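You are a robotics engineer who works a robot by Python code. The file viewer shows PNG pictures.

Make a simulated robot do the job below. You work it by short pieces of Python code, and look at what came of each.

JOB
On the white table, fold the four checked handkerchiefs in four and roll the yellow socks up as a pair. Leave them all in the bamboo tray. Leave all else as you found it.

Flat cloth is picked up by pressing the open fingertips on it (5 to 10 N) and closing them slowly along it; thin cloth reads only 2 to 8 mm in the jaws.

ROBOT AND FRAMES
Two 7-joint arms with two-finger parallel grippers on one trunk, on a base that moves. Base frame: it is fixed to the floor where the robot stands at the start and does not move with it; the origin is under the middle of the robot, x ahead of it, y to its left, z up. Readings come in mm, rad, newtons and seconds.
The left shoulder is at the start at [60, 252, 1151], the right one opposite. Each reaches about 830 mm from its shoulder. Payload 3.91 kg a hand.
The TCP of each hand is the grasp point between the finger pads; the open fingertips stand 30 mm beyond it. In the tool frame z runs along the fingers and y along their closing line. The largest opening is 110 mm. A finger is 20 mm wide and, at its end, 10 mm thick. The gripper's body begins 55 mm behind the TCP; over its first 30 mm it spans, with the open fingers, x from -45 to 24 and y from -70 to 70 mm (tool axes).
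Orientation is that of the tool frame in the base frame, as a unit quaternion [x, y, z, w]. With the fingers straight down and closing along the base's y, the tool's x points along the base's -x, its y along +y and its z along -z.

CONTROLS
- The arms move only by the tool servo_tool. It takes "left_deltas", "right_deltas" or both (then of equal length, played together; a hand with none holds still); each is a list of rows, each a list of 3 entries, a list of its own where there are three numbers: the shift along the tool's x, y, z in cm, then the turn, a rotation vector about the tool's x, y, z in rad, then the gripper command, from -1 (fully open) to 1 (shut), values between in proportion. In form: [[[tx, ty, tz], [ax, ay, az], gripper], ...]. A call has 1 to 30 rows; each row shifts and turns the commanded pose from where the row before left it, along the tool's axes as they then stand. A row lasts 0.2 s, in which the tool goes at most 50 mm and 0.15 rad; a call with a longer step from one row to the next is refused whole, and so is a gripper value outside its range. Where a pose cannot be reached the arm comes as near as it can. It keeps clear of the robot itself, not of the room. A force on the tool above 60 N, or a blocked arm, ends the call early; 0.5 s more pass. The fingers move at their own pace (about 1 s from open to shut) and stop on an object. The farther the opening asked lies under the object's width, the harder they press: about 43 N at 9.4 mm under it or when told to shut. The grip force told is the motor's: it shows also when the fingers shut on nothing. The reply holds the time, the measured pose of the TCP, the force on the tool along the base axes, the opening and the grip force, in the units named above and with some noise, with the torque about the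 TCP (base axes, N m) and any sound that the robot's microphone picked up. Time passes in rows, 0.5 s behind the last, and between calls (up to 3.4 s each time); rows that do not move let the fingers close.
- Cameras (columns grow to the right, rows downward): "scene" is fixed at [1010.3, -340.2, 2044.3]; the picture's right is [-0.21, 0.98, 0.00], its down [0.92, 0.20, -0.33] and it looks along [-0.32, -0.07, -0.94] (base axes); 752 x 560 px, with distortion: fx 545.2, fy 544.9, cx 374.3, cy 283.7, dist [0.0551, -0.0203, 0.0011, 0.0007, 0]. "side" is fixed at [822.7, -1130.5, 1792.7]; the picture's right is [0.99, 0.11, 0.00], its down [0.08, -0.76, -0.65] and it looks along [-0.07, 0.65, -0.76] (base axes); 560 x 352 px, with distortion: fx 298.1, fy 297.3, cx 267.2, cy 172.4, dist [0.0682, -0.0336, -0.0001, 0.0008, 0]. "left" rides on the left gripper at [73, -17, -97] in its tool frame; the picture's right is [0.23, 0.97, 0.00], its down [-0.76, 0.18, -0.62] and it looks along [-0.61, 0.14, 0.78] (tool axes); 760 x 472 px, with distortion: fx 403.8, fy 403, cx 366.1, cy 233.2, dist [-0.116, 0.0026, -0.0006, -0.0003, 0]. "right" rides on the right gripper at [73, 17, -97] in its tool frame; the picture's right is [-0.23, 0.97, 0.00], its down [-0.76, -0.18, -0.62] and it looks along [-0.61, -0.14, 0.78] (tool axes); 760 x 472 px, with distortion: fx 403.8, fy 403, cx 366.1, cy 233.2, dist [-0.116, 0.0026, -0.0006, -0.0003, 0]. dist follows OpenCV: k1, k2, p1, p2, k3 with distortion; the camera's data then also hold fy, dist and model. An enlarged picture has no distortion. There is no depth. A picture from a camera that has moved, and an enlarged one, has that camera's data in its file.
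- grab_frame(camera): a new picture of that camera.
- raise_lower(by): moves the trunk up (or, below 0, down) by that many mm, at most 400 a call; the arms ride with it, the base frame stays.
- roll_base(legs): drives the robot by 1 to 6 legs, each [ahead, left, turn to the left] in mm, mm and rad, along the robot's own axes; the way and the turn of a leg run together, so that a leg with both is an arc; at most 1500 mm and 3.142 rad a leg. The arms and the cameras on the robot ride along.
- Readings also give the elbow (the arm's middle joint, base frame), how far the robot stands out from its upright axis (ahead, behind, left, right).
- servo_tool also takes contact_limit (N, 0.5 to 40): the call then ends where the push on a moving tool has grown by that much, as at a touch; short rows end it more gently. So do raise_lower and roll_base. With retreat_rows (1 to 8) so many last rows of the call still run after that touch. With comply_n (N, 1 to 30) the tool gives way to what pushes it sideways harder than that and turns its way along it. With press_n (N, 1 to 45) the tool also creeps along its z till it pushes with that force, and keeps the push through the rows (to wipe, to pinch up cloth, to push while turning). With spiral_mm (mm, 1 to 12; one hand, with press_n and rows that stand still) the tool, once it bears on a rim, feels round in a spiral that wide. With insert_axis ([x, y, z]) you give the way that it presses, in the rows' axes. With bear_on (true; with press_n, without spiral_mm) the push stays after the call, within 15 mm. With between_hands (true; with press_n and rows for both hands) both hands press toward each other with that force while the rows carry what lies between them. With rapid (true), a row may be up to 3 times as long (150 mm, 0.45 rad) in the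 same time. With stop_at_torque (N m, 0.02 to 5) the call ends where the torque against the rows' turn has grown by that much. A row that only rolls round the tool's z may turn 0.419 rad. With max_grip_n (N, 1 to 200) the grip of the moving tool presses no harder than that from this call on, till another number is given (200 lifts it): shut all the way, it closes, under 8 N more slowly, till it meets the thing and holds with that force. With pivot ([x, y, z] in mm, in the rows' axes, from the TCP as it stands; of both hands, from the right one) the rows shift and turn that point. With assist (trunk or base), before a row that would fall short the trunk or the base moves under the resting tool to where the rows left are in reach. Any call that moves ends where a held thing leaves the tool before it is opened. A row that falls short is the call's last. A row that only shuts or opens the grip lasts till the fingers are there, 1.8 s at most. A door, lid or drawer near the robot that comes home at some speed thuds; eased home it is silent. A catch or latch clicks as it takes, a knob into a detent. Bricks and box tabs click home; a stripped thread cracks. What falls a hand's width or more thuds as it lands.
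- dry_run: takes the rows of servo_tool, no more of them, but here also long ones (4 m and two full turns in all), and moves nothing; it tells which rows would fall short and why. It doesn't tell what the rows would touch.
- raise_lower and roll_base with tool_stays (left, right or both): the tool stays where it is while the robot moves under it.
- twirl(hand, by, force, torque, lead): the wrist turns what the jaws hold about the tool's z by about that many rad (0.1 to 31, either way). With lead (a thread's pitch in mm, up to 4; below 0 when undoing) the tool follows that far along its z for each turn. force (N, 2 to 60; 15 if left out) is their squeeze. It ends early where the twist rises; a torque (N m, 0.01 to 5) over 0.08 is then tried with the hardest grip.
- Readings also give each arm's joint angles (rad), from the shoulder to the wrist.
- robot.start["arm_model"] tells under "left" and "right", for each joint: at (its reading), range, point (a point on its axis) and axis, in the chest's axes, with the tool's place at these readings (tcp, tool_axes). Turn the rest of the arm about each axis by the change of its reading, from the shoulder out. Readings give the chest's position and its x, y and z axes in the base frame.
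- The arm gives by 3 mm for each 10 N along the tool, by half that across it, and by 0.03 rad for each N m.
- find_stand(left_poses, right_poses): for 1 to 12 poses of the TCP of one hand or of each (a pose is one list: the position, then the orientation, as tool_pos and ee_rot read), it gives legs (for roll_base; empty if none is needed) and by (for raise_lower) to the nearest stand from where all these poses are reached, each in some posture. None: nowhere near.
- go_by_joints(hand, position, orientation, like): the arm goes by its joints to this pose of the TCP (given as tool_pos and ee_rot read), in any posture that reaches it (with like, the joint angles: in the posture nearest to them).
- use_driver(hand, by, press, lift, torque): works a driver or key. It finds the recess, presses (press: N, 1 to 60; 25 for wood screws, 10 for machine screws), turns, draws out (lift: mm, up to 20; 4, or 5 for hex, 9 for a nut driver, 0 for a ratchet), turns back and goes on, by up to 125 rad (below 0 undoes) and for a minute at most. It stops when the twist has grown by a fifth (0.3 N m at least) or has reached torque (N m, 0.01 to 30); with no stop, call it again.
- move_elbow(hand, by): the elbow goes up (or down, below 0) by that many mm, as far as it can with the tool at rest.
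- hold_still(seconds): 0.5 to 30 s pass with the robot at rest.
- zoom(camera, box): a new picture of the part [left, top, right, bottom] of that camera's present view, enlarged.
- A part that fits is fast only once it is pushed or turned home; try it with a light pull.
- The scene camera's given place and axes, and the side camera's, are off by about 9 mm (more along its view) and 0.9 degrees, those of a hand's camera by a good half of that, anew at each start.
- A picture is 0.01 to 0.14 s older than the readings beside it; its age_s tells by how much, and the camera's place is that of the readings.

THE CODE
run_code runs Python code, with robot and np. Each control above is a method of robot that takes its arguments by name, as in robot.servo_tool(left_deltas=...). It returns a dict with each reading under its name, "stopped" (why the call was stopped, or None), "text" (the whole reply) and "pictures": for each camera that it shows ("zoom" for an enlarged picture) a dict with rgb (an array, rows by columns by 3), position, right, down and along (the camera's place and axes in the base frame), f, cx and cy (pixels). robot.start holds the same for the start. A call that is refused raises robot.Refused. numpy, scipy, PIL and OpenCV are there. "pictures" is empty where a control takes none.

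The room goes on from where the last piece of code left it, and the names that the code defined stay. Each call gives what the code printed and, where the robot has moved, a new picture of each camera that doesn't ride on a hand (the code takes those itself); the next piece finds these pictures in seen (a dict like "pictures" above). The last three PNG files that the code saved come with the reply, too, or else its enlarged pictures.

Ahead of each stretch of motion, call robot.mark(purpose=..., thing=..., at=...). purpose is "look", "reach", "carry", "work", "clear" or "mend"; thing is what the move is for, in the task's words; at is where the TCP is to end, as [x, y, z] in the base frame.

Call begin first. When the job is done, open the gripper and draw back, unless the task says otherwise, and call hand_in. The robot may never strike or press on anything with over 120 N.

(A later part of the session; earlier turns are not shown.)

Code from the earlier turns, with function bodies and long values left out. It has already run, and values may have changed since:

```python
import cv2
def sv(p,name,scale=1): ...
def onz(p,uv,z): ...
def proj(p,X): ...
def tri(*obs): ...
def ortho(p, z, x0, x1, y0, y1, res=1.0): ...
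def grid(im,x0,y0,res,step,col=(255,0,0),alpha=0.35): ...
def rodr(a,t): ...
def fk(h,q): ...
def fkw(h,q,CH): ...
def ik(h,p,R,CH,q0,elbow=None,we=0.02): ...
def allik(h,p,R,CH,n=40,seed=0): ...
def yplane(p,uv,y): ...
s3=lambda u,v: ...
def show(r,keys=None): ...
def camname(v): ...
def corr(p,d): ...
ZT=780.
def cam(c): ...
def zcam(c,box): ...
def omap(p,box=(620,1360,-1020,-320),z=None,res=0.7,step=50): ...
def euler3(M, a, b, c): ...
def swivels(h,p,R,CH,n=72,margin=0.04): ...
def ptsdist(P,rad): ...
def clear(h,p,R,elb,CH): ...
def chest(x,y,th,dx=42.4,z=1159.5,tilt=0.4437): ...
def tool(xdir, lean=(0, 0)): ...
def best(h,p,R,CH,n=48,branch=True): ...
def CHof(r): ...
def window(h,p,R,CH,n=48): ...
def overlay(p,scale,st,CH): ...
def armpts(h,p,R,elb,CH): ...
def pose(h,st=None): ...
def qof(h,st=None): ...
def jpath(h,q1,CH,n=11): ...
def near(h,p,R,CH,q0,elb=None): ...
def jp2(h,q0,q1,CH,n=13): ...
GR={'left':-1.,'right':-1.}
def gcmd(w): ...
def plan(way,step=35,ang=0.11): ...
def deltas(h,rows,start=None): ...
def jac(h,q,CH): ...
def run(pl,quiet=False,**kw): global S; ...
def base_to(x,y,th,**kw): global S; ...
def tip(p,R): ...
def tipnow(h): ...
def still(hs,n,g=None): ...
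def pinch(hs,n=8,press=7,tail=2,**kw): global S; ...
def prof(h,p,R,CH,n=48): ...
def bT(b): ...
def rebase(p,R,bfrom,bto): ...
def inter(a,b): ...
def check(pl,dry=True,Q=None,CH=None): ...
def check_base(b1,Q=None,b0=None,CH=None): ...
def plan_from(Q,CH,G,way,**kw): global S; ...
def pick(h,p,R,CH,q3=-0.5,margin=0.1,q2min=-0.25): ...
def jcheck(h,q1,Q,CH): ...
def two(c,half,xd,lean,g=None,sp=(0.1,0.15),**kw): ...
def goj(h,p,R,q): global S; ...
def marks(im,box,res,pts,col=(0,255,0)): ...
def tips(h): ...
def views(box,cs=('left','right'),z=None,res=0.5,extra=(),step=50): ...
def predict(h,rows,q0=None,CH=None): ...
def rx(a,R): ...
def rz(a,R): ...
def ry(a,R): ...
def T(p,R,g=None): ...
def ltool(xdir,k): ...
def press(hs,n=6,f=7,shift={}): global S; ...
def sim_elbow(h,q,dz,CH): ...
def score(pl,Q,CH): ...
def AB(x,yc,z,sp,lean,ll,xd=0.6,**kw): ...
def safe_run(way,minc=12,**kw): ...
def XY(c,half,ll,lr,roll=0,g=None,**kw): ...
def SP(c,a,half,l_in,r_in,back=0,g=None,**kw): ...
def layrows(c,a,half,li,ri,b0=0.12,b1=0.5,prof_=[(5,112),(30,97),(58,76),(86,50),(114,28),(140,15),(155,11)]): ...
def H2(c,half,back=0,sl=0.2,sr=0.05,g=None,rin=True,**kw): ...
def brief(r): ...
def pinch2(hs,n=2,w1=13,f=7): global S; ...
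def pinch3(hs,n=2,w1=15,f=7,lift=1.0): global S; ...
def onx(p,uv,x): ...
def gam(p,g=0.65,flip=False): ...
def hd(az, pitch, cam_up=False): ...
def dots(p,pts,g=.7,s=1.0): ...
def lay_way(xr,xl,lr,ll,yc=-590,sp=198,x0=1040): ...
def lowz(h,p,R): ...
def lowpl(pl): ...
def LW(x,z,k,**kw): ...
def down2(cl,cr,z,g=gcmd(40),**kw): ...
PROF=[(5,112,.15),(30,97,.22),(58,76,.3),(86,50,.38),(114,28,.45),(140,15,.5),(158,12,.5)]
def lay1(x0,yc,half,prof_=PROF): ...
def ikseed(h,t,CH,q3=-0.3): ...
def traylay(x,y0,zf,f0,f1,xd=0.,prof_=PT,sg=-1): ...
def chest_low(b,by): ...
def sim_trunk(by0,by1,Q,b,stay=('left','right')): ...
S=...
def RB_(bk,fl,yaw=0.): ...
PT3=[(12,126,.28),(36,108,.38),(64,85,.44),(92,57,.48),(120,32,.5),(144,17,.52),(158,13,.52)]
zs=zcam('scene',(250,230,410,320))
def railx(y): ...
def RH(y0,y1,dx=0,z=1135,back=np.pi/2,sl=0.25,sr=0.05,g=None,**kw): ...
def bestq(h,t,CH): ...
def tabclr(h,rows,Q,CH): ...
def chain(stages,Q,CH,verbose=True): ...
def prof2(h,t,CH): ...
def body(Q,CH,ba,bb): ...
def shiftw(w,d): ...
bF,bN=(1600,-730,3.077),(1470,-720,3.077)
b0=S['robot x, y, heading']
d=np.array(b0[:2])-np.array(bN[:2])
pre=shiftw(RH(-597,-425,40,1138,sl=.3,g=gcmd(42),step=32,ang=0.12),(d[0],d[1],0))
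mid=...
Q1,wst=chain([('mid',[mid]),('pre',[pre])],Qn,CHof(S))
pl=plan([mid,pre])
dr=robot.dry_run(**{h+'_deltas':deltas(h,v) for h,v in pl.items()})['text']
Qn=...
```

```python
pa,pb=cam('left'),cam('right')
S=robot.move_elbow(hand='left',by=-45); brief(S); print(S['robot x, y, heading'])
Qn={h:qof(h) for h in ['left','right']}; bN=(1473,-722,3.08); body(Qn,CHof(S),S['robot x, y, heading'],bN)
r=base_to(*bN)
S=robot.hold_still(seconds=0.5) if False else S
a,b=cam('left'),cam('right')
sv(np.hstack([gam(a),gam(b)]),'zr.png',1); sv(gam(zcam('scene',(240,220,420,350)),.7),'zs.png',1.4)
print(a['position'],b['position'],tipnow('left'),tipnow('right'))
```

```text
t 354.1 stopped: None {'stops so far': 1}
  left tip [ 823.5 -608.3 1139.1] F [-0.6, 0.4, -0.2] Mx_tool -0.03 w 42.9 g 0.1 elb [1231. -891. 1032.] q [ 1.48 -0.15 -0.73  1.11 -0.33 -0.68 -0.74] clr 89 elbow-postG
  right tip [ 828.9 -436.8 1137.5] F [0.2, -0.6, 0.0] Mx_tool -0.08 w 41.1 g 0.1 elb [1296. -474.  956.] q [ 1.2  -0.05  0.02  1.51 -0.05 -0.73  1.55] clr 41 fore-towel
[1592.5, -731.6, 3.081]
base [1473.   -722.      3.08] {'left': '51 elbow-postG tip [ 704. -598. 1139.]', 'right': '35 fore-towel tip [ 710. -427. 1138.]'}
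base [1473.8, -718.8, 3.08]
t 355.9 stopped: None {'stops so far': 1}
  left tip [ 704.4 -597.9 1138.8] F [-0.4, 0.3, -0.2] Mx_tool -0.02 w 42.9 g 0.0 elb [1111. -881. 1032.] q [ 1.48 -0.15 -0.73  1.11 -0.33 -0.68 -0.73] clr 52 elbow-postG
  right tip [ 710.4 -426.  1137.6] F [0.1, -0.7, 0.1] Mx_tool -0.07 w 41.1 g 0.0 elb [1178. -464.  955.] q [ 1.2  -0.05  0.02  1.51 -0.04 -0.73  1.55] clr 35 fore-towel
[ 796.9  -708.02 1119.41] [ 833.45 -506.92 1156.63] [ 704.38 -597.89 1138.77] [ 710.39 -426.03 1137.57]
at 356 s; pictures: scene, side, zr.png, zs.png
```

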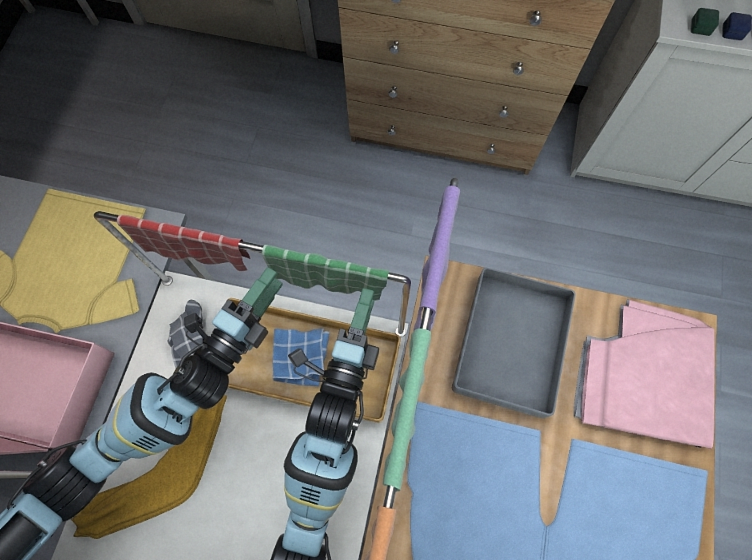

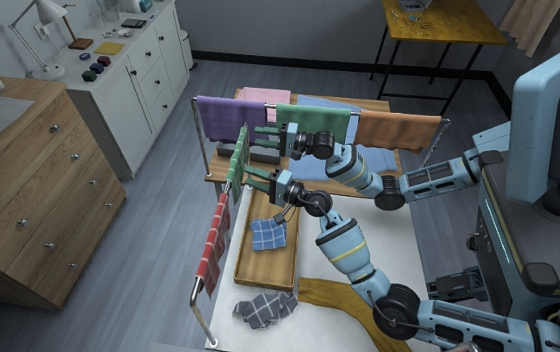

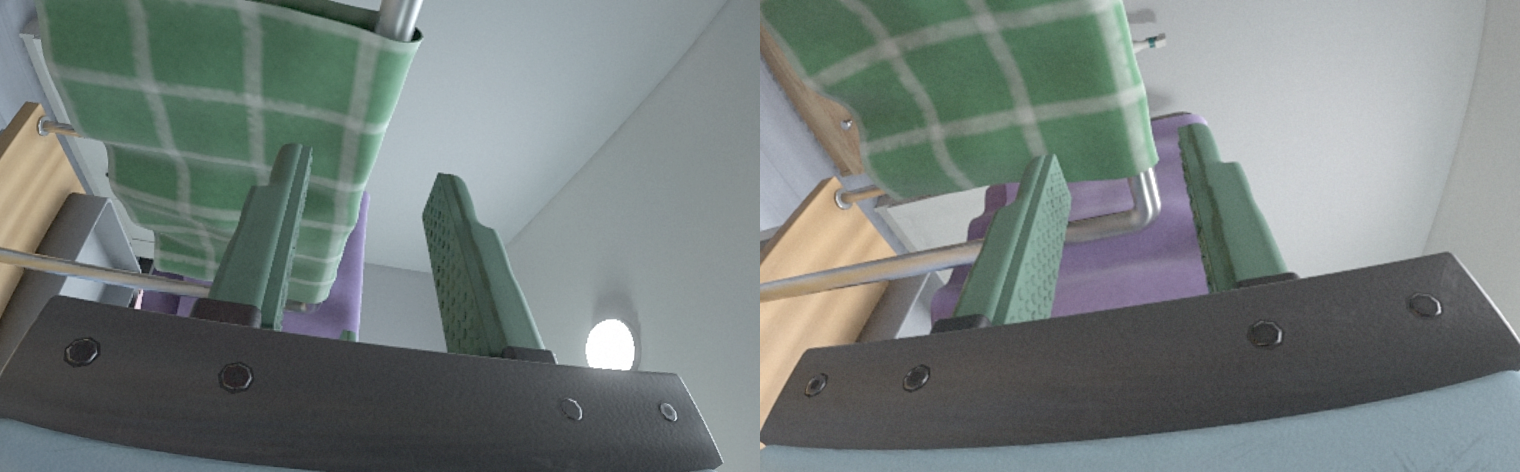

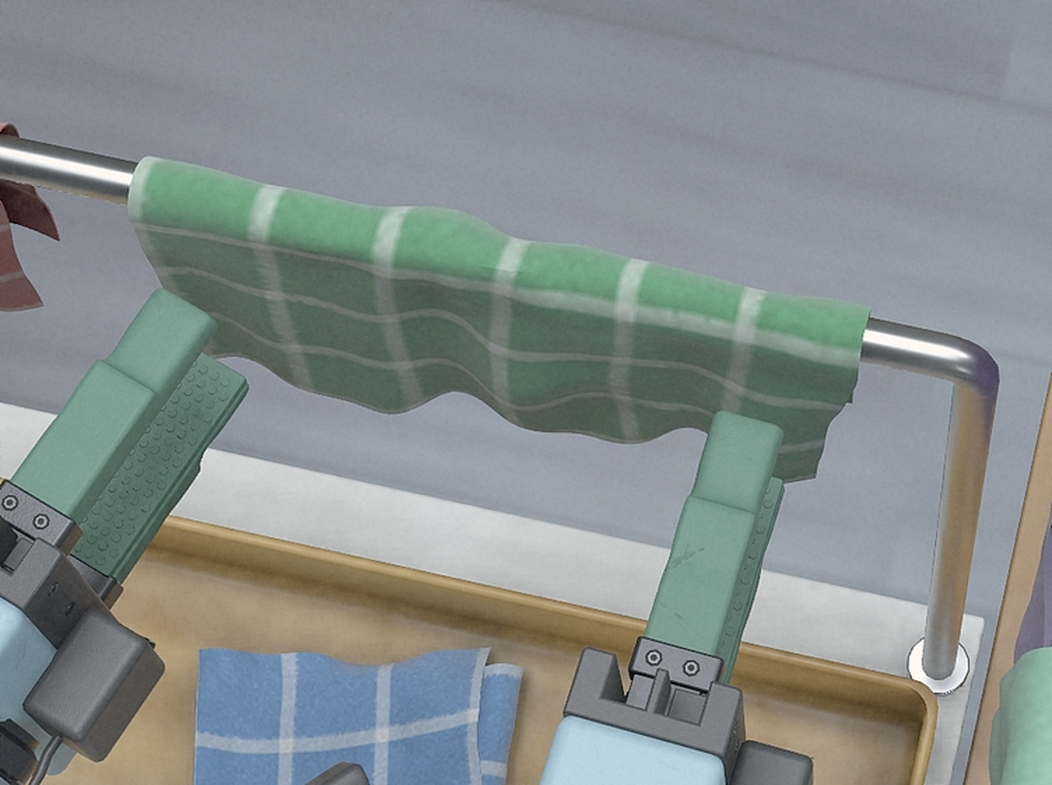

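```python
def xmap(p,dx,y0,y1,z0,z1,res=0.25):
    ys=np.arange(y0,y1,res); zs_=np.arange(z1,z0,-res); Z,Y=np.meshgrid(zs_,ys,indexing='ij')
    W=np.c_[(railx(Y)+dx).ravel(),Y.ravel(),Z.ravel()]
    R=np.array([p['right'],p['down'],p['along']],float); c=(W-np.array(p['position']))@R.T
    xn=c[:,0]/c[:,2]; yn=c[:,1]/c[:,2]; d=np.array(p.get('dist',np.zeros(5)),float); r2=xn**2+yn**2; k=1+d[0]*r2+d[1]*r2**2
    u=p['f']*xn*k+p['cx']; v=p.get('fy',p['f'])*yn*k+p['cy']
    im=cv2.remap(gam(p),u.reshape(Y.shape).astype(np.float32),v.reshape(Y.shape).astype(np.float32),cv2.INTER_CUBIC).copy()
    for z in range(int(np.ceil(z0/10)*10),int(z1),10):
        r_=int((z1-z)/res); im[r_,::4]=(255,0,0); cv2.putText(im,str(z),(2,r_-2),0,0.4,(255,255,0),1)
    for y in range(int(np.ceil(y0/20)*20),int(y1),20):
        c_=int((y-y0)/res); im[::4,c_]=(255,0,0); cv2.putText(im,str(y),(c_+2,12),0,0.4,(255,255,0),1)
    return im
sv(np.hstack([xmap(a,4,-660,-500,1000,1170),xmap(b,4,-500,-345,1000,1170)]),'x.png')
zs=zcam('scene',(240,220,420,350))
# fingertip corners and rail edges in the scene picture
for nm,uv,z in [('L upper tip',(190,304),1170),('R upper tip',(751,419),1168),('rail L',(100,176),1137),('rail R',(900,343),1137)]:
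    print(nm,np.round(onz(zs,(uv[0]/1.4,uv[1]/1.4),z),1))
print(railx(-640),railx(-385))
print('stereo R: stripe5 x mid',tri((b,(357,98)),(zs,(744/1.4,337/1.4))),'L: stripe1 x mid',tri((a,(352,125)),(zs,(261/1.4,245/1.4))))
```

```text
Traceback (most recent call last):
  File "code146", line 13, in <module>
    sv(np.hstack([xmap(a,4,-660,-500,1000,1170),xmap(b,4,-500,-345,1000,1170)]),'x.png')
                  ~~~~^^^^^^^^^^^^^^^^^^^^^^^^^
  File "code146", line 9, in xmap
    r_=int((z1-z)/res); im[r_,::4]=(255,0,0); cv2.putText(im,str(z),(2,r_-2),0,0.4,(255,255,0),1)
                        ~~^^^^^^^^
IndexError: index 680 is out of bounds for axis 0 with size 680
at 356 s; pictures: none, as the robot has not moved
```

```python
sv(np.hstack([xmap(a,4,-660,-500,995,1168),xmap(b,4,-500,-345,995,1168)]),'x.png')
zs=zcam('scene',(240,220,420,350))
for nm,uv,z in [('L upper tip',(190,304),1170),('R upper tip',(751,419),1168),('rail L',(100,176),1137),('rail R',(900,343),1137)]:
    print(nm,np.round(onz(zs,(uv[0]/1.4,uv[1]/1.4),z),1))
print(railx(-640),railx(-385))
print('stereo R: stripe5 x mid',tri((b,(357,98)),(zs,(744/1.4,337/1.4))),'L: stripe1 x mid',tri((a,(352,125)),(zs,(261/1.4,245/1.4))))
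```

```text
L upper tip [ 708.1 -592.  1170. ]
R upper tip [ 711.2 -422.4 1168. ]
rail L [ 660.8 -640.  1137. ]
rail R [ 668.1 -385.5 1137. ]
660.4591836734694 668.265306122449
stereo R: stripe5 x mid (array([ 675.2 , -434.01, 1139.76]), [1.9, 1.9]) L: stripe1 x mid (array([ 669.09, -588.83, 1128.6 ]), [2.1, 2.1])
at 356 s; pictures: x.png
```

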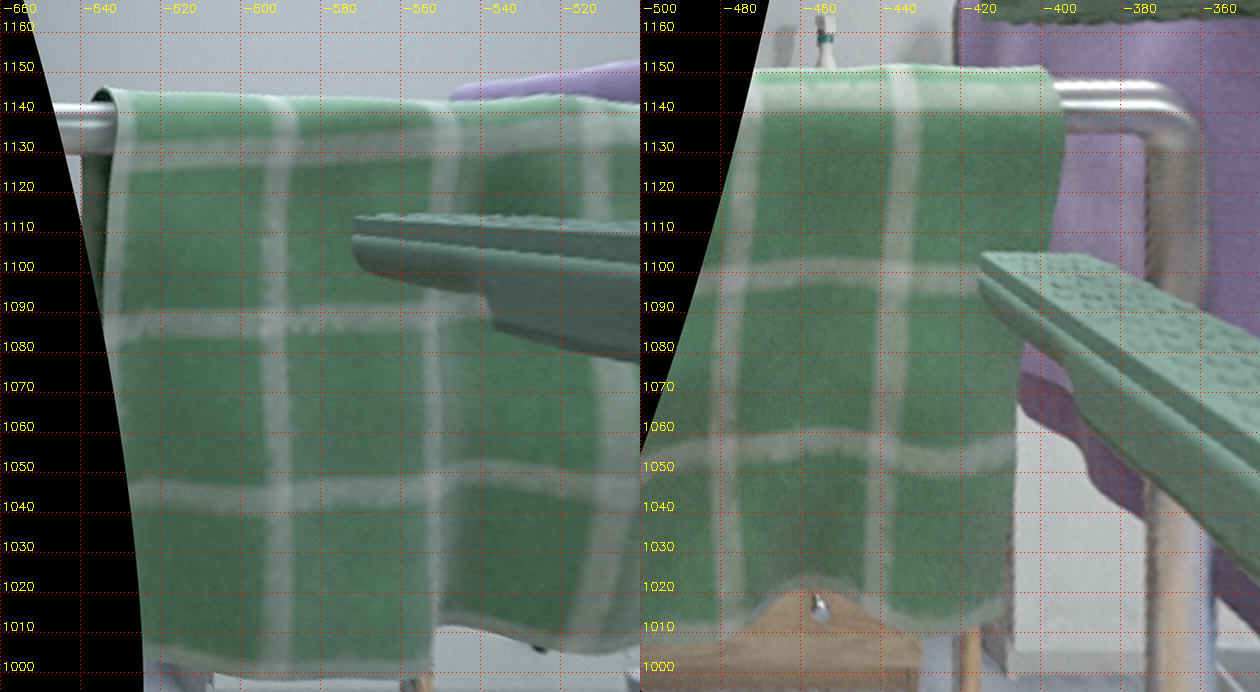

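```python
def railpose(h,y,zc,d,pitch,yaw,xoff=0,g=None):
    R=rodr(np.array([0,1.,0]),np.pi/2+pitch)@tool(-np.pi/2-0.03,(0,yaw))
    c=np.array([railx(y)-xoff,y,zc]); return T(c+d*R[:,2],R,g)
GL=dict(y=-603,zc=1137.5,pitch=0.33,yaw=0.25,xoff=2.5); GRt=dict(y=-426,zc=1140.3,pitch=-0.1,yaw=0.05,xoff=0.5)
def RP(d,g=None,**kw): return dict(left=railpose('left',d=d,g=g,**GL),right=railpose('right',d=d,g=g,**GRt),**kw)
print(RP(6)['left'][1].round(2),pose('left')[1].round(2))
w=[RP(-22,gcmd(37),step=10,ang=0.09),RP(6,step=8)]
Qn={h:qof(h) for h in ['left','right']}; _,wst=chain([('in',w)],Qn,CHof(S))
pl=plan(w); dr=robot.dry_run(**{h+'_deltas':deltas(h,v) for h,v in pl.items()})['text']; print(dr,wst)
if wst>25 and 'every row' in dr:
    r=run(pl)
    sv(np.hstack([gam(cam('left')),gam(cam('right'))]),'zr.png',1); sv(gam(zcam('scene',(240,220,420,350)),.7),'zs.png',1.4)
```

```text
[[-0.23  0.33 -0.92]
 [-0.97  0.03  0.25]
 [ 0.11  0.94  0.31]] [[-0.33 -0.   -0.94]
 [-0.94  0.    0.33]
 [ 0.    1.   -0.  ]]
in       | l clr 58 elbow-postG tab 177 err 0 q6min -0.59 q4 0.41-1.06 end q3 -0.77 q5 -1.65 q7 0.53 | r clr 34 fore-towel tab 123 err 0 q6min -0.82 q4 1.23-1.48 end q3 0.03 q5 -0.00 q7 1.55 | apart 54 n 8
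every row is in reach 34.593662581366246
t 357.9 stopped: None {'stops so far': 1}
  left tip [ 653.2 -601.2 1138.4] F [-0.6, 0.4, -0.2] Mx_tool -0.05 w 37.0 g 0.1 elb [1111. -827. 1089.] q [ 1.66 -0.31 -0.79  0.41 -1.62 -0.48  0.52] clr 62 hand-rail
  right tip [ 659.7 -425.3 1139.7] F [0.4, -0.7, -0.2] Mx_tool -0.11 w 38.1 g 0.0 elb [1144. -459. 1005.] q [ 1.38 -0.04  0.04  1.23 -0.   -0.72  1.54] clr 35 fore-towel
at 359 s; pictures: scene, side, zr.png, zs.png
```

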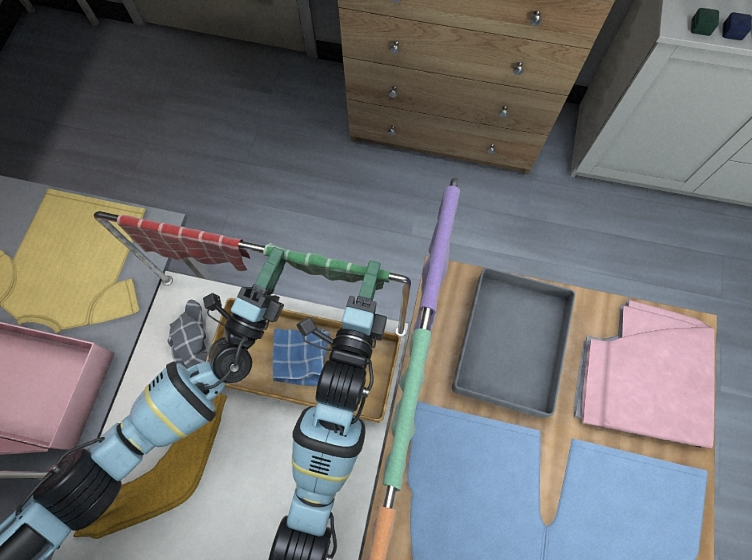

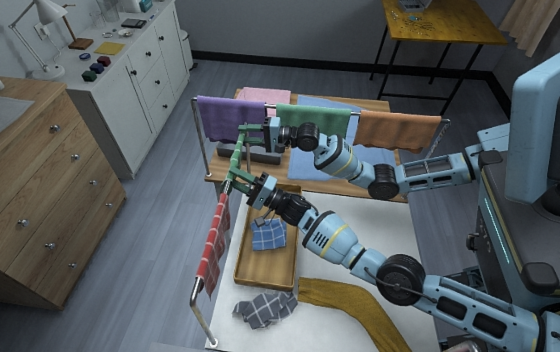

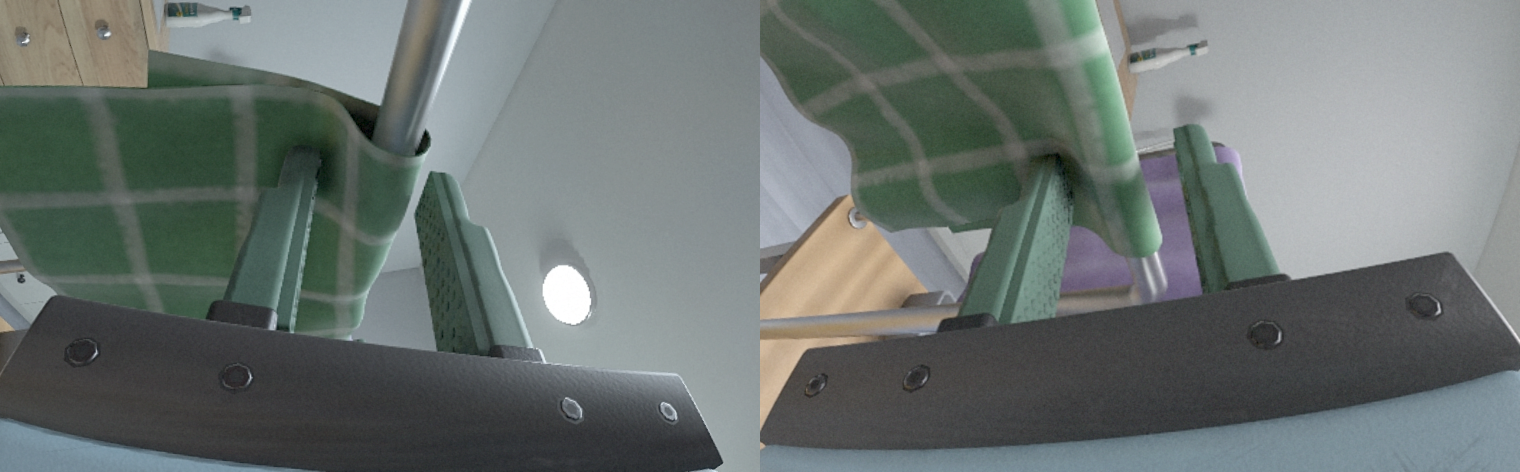

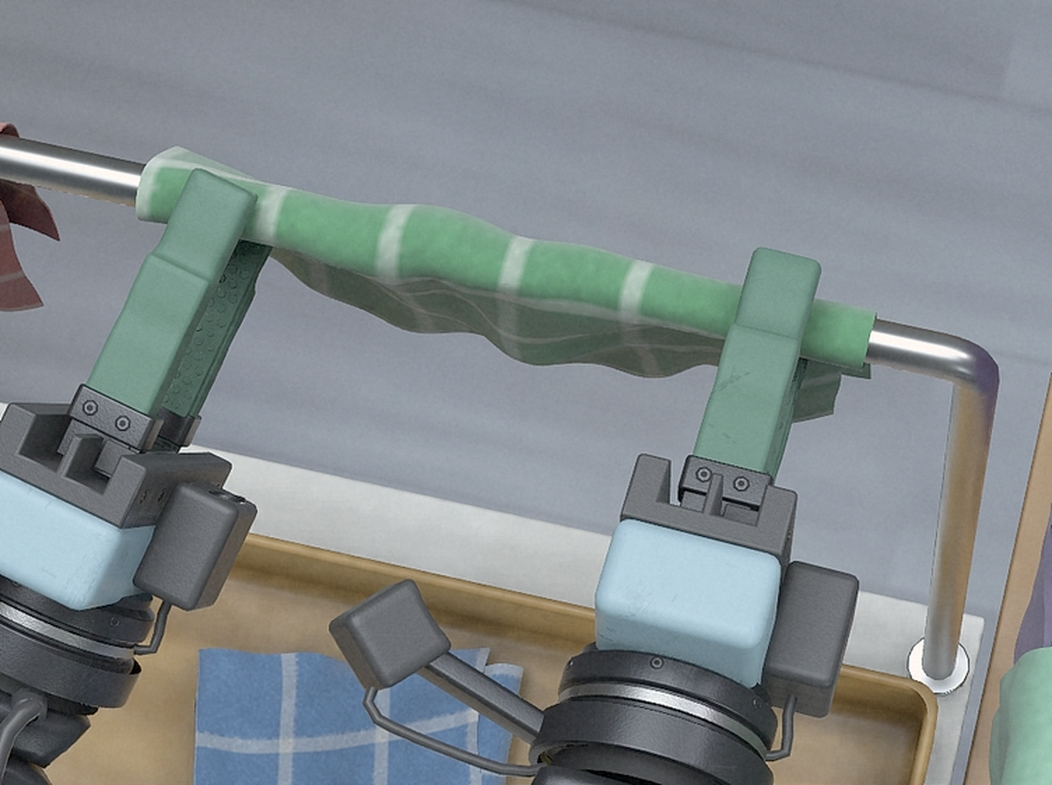

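```python
robot.mark(purpose='work',thing='green checked handkerchief',at=[float(v) for v in RP(-25)['right'][0]])
D={'left_deltas':[[[0,0.2,0],[0,0,0],gcmd(32)],[[0,0.2,0],[0,0,0],gcmd(27)]]+[[[0,0,0],[0,0,0],1.]]*4,
   'right_deltas':[[[0,-0.08,0],[0,0,0],gcmd(32)],[[0,-0.07,0],[0,0,0],gcmd(27)]]+[[[0,0,0],[0,0,0],1.]]*4}
S=robot.servo_tool(**D,max_grip_n=11); GR['left']=GR['right']=1.; brief(S)
sv(np.hstack([gam(cam('left')),gam(cam('right'))]),'zr.png',1); sv(gam(zcam('scene',(240,220,420,350)),.7),'zs.png',1.4)
```

```text
t 361.3 stopped: None {'stops so far': 1}
  left tip [ 653.8 -602.  1141.2] F [-2.2, 0.5, -0.9] Mx_tool 0.05 w 16.3 g 11.6 elb [1110. -831. 1084.] q [ 1.64 -0.3  -0.76  0.46 -1.59 -0.47  0.46] clr 60 hand-rail
  right tip [ 659.6 -425.9 1138.5] F [1.9, -0.9, 0.6] Mx_tool -0.13 w 16.6 g 9.2 elb [1144. -459. 1003.] q [ 1.38 -0.04  0.04  1.23 -0.   -0.72  1.54] clr 36 fore-towel
at 361 s; pictures: scene, side, zr.png, zs.png
```

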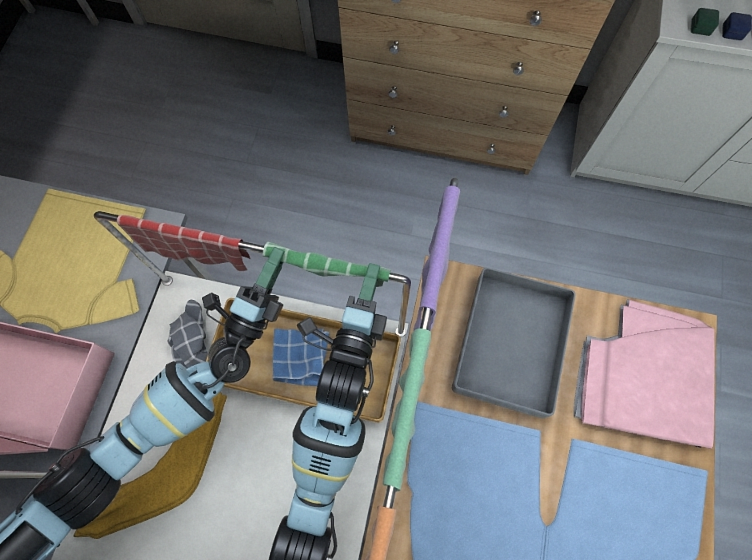

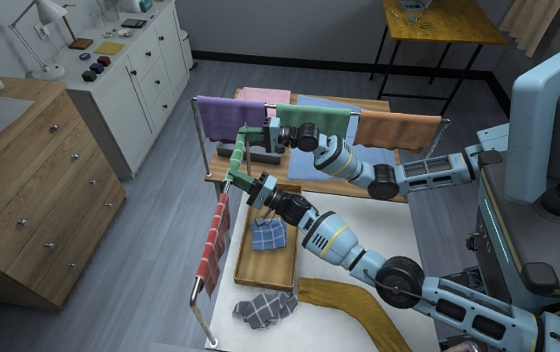

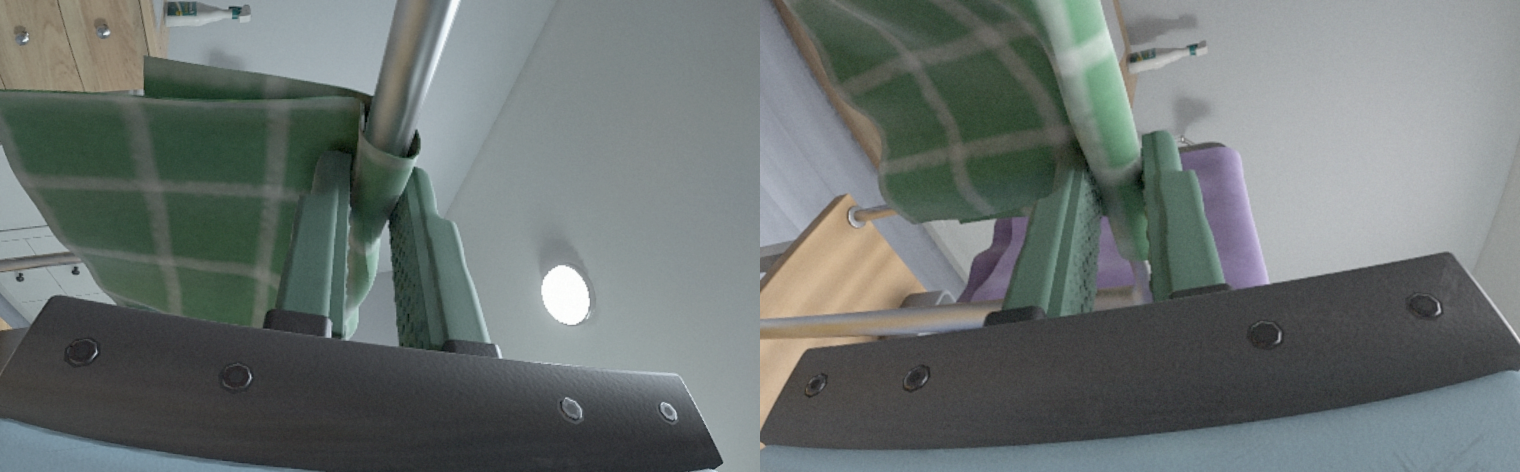

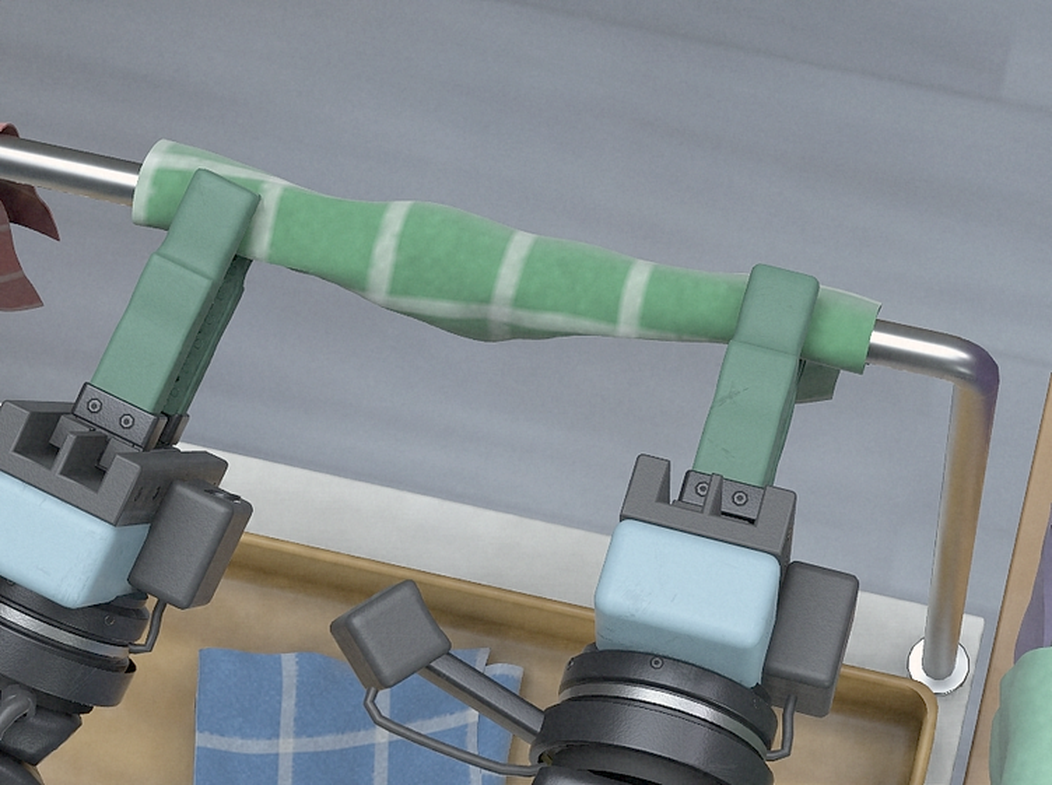

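```python
D={h+'_deltas':[[[0,0,-0.3],[0,0,0],1.]]*8 for h in ['left','right']}
S=robot.servo_tool(**D,contact_limit=25); brief(S)
sv(np.hstack([gam(cam('left')),gam(cam('right'))]),'zr.png',1); sv(gam(zcam('scene',(240,220,420,350)),.7),'zs.png',1.4)
```

```text
t 364.1 stopped: None {'stops so far': 1}
  left tip [ 676.3 -607.6 1135.3] F [-0.7, 0.3, -0.2] Mx_tool -0.06 w 8.9 g 8.5 elb [1120. -852. 1035.] q [ 1.48 -0.25 -0.66  0.76 -1.45 -0.44  0.12] clr 81 elbow-postG
  right tip [ 683.5 -426.7 1140.1] F [0.1, -0.9, -0.1] Mx_tool -0.10 w 2.2 g 13.5 elb [1155. -461.  987.] q [ 1.32 -0.04  0.04  1.37 -0.   -0.81  1.54] clr 36 fore-towel
at 365 s; pictures: scene, side, zr.png, zs.png
```

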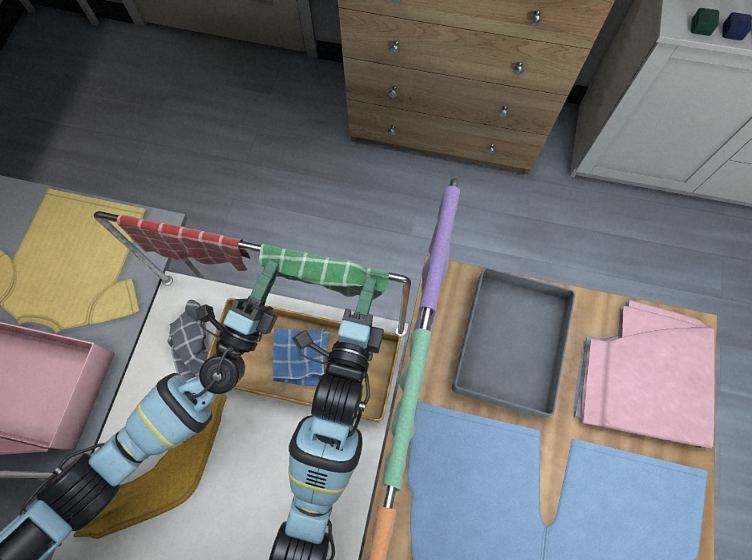

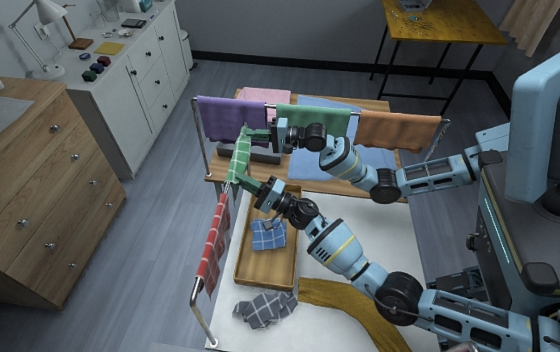

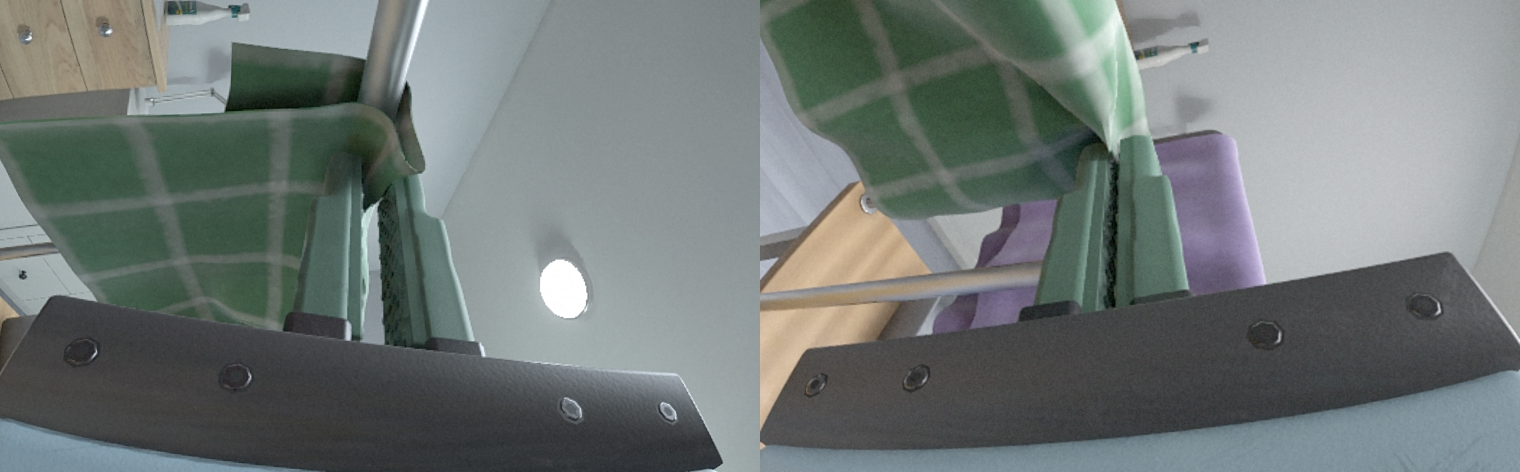

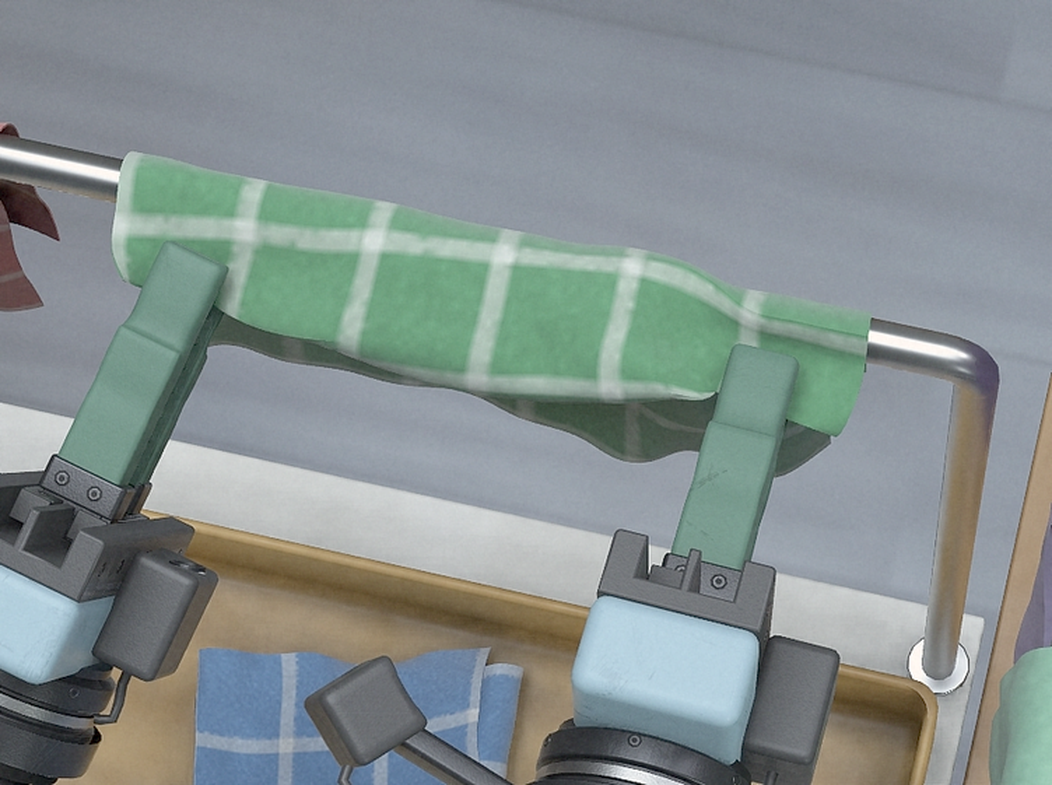

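```python
Qn={h:qof(h) for h in ['left','right']}; b0=S['robot x, y, heading']
hf=(0,89.5)
pull=[H2((700,-522,1146),(2.5,89.5),1.6,0.25,0.05,1.,step=10,ang=0.08),H2((735,-535,1150),(2.5,89.5),1.52,0.25,0.05,1.,step=14)]
Q1,_=chain([('pull',pull)],Qn,CHof(S))
for bW,x0 in [((1600,-750,3.06),925),((1620,-760,3.03),935),((1620,-730,3.08),950)]:
    C=body(Q1,CHof(S),b0,bW)
    st=[('down',[H2((900,-570,1040),hf,0.95),H2((x0,-575,ZT+135),hf,.3)]),('lay',[H2((x0+d,-575,ZT+z),hf,max(bk,.3)) for d,z,bk in PROF]),
        ('pinch',[dict(left=T((1260,-740,850),tool(-1.3,(-0.7,0.35))),right=T((x0+105,-575,ZT+50),tool(0,(-0.08,0)))),dict(right=T((x0+105,-575,ZT+2),tool(0,(0,0))))]),
        ('lift',[dict(right=T((x0+95,-575,ZT+70),tool(0,(-0.08,0)))),dict(right=T((x0+10,-590,ZT+175),tool(0,(-0.14,0))))])]
    Q2,_=chain(st,Q1,C); C=body(Q2,C,bW,(1462,-783,3.08))
    chain([('tray',[dict(right=T((782,-660,945),tool(0,(-0.12,0))))]+[dict(right=T((780,-660+d*.9,795+z),RB_(bk,.12))) for d,z,bk in PT3])],Q2,C)
```

```text
pull     | l clr 60 elbow-postG tab 161 err 0 q6min -0.86 q4 0.88-1.34 end q3 -0.58 q5 -0.32 q7 -0.96 | r clr 37 fore-towel tab 111 err 0 q6min -0.90 q4 1.40-1.65 end q3 0.02 q5 -0.09 q7 1.54 | apart 59 n 7
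base [1600.   -750.      3.06] {'left': '60 elbow-postG tip [ 861. -641. 1150.]', 'right': '54 fore-towel tip [ 870. -462. 1150.]'}
down     | l clr 105 elbow-postG tab 155 err 0 q6min -1.56 q4 0.82-1.38 end q3 -0.28 q5 0.12 q7 -1.06 | r clr 73 fore-towel tab 111 err 0 q6min -1.76 q4 1.09-1.67 end q3 0.02 q5 -0.13 q7 1.52 | apart 62 n 12
lay      | l clr 126 elbow-postG tab 59 err 0 q6min -1.63 q4 0.84-1.63 end q3 -0.66 q5 -0.08 q7 -0.86 | r clr 81 fore-towel tab 60 err 0 q6min -1.80 q4 1.11-1.91 end q3 -0.02 q5 -0.11 q7 1.48 | apart 62 n 9
pinch    | l clr 180 fore-postG tab 58 err 0 q6min -1.53 q4 1.70-2.43 end q3 -0.83 q5 -0.45 q7 -0.53 | r clr 66 elbow-postW tab 61 err 0 q6min -1.93 q4 1.17-1.89 end q3 -0.47 q5 0.35 q7 0.35 | apart 62 n 17
lift     | r clr 69 elbow-postW tab 111 err 0 q6min -1.95 q4 0.85-1.31 end q3 -0.44 q5 0.37 q7 0.31 | apart 189 n 6
base [1462.   -783.      3.08] {'left': '116 hand-postG tip [1122. -780.  850.]', 'right': '93 elbow-towel tip [ 794. -636.  955.]'}
tray     | r clr 24 fore-towel tab 130 err 11 q6min -1.74 q4 0.37-0.72 end q3 -0.11 q5 0.69 q7 -0.17 | apart 211 n 13
base [1620.   -760.      3.03] {'left': '60 elbow-postG tip [ 885. -629. 1150.]', 'right': '54 fore-towel tip [ 898. -450. 1150.]'}
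down     | l clr 117 elbow-postG tab 160 err 0 q6min -1.53 q4 0.76-1.34 end q3 -0.26 q5 0.12 q7 -1.05 | r clr 70 fore-towel tab 113 err 0 q6min -1.69 q4 0.96-1.64 end q3 0.01 q5 -0.11 q7 1.52 | apart 62 n 12
lay      | l clr 129 fore-postG tab 69 err 0 q6min -1.61 q4 0.78-1.60 end q3 -0.64 q5 -0.09 q7 -0.85 | r clr 81 fore-towel tab 63 err 0 q6min -1.76 q4 0.98-1.84 end q3 -0.03 q5 -0.10 q7 1.47 | apart 62 n 9
pinch    | l clr 186 fore-postG tab 61 err 0 q6min -1.52 q4 1.67-2.40 end q3 -0.79 q5 -0.43 q7 -0.53 | r clr 78 elbow-postW tab 67 err 0 q6min -1.89 q4 1.06-1.82 end q3 -0.48 q5 0.36 q7 0.32 | apart 62 n 17
lift     | r clr 79 elbow-postW tab 124 err 0 q6min -1.91 q4 0.67-1.22 end q3 -0.44 q5 0.37 q7 0.26 | apart 180 n 6
base [1462.   -783.      3.08] {'left': '106 hand-postG tip [1101. -781.  850.]', 'right': '94 hand-rail tip [ 779. -647.  955.]'}
tray     | r clr 24 fore-towel tab 130 err 11 q6min -1.74 q4 0.37-0.72 end q3 -0.11 q5 0.69 q7 -0.17 | apart 207 n 13
base [1620.   -730.      3.08] {'left': '60 elbow-postG tip [ 879. -636. 1150.]', 'right': '54 fore-towel tip [ 884. -457. 1150.]'}
down     | l clr 129 elbow-postG tab 160 err 0 q6min -1.60 q4 0.90-1.35 end q3 -0.31 q5 0.15 q7 -1.07 | r clr 63 fore-towel tab 112 err 0 q6min -1.79 q4 1.16-1.65 end q3 0.03 q5 -0.16 q7 1.53 | apart 62 n 12
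lay      | l clr 138 fore-postG tab 69 err 0 q6min -1.65 q4 0.92-1.68 end q3 -0.64 q5 -0.08 q7 -0.90 | r clr 78 fore-towel tab 63 err 0 q6min -1.82 q4 1.18-1.94 end q3 -0.06 q5 -0.12 q7 1.54 | apart 62 n 9
pinch    | l clr 198 hand-postG tab 63 err 0 q6min -1.53 q4 1.75-2.43 end q3 -0.72 q5 -0.33 q7 -0.62 | r clr 55 elbow-postW tab 62 err 0 q6min -1.95 q4 1.21-1.92 end q3 -0.50 q5 0.37 q7 0.41 | apart 62 n 17
lift     | r clr 46 elbow-postW tab 107 err 0 q6min -1.95 q4 0.91-1.35 end q3 -0.51 q5 0.44 q7 0.39 | apart 189 n 6
base [1462.   -783.      3.08] {'left': '90 hand-postG tip [1102. -793.  850.]', 'right': '73 elbow-towel tip [ 802. -643.  955.]'}
tray     | r clr 23 fore-towel tab 131 err 11 q6min -1.73 q4 0.37-0.72 end q3 -0.19 q5 0.76 q7 -0.16 | apart 224 n 13
at 365 s; pictures: none, as the robot has not moved
```

```python
robot.mark(purpose='carry',thing='green checked handkerchief',at=[900.,-460.,1150.])
r=safe_run(pull,max_grip_n=200)
if r is not None and not r['stopped'] and min(r['left_grip_width'],r['right_grip_width'])>1.0:
    bW=(1610,-755,3.045); r=base_to(*bW)
sv(np.hstack([gam(cam('left')),gam(cam('right'))]),'zr.png',1); sv(gam(zcam('scene',(220,280,420,420)),.7),'zs.png',1.4); sv(gam(zcam('side',(240,120,350,230)),.7),'zd.png',1.8)
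```

```text
clear/err {'left': (61, 0), 'right': (37, 0)}
t 367.8 stopped: None {'stops so far': 1}
  left tip [ 733.3 -623.6 1150. ] F [-0.6, 0.4, -0.3] Mx_tool -0.02 w 8.9 g 8.9 elb [1121. -886. 1009.] q [ 1.4  -0.14 -0.66  1.33 -0.3  -0.88 -0.87] clr 47 elbow-postG
  right tip [ 738.  -444.8 1149.7] F [0.1, -0.7, 0.0] Mx_tool -0.06 w 1.9 g 43.0 elb [1183. -480.  950.] q [ 1.18 -0.09  0.01  1.66 -0.09 -0.89  1.56] clr 53 fore-towel
base [1604.4, -757.7, 3.045]
t 369.9 stopped: None {'stops so far': 1}
  left tip [ 872.4 -634.8 1149.4] F [-0.6, 0.4, -0.3] Mx_tool -0.02 w 8.9 g 8.3 elb [1251. -911. 1009.] q [ 1.4  -0.14 -0.66  1.33 -0.3  -0.88 -0.87] clr 92 elbow-postG
  right tip [ 883.5 -456.1 1149.7] F [0.1, -0.6, -0.1] Mx_tool -0.06 w 1.9 g 43.0 elb [1327. -507.  950.] q [ 1.18 -0.09  0.01  1.65 -0.09 -0.89  1.56] clr 70 fore-towel
at 372 s; pictures: scene, side, zr.png, zs.png, zd.png
```

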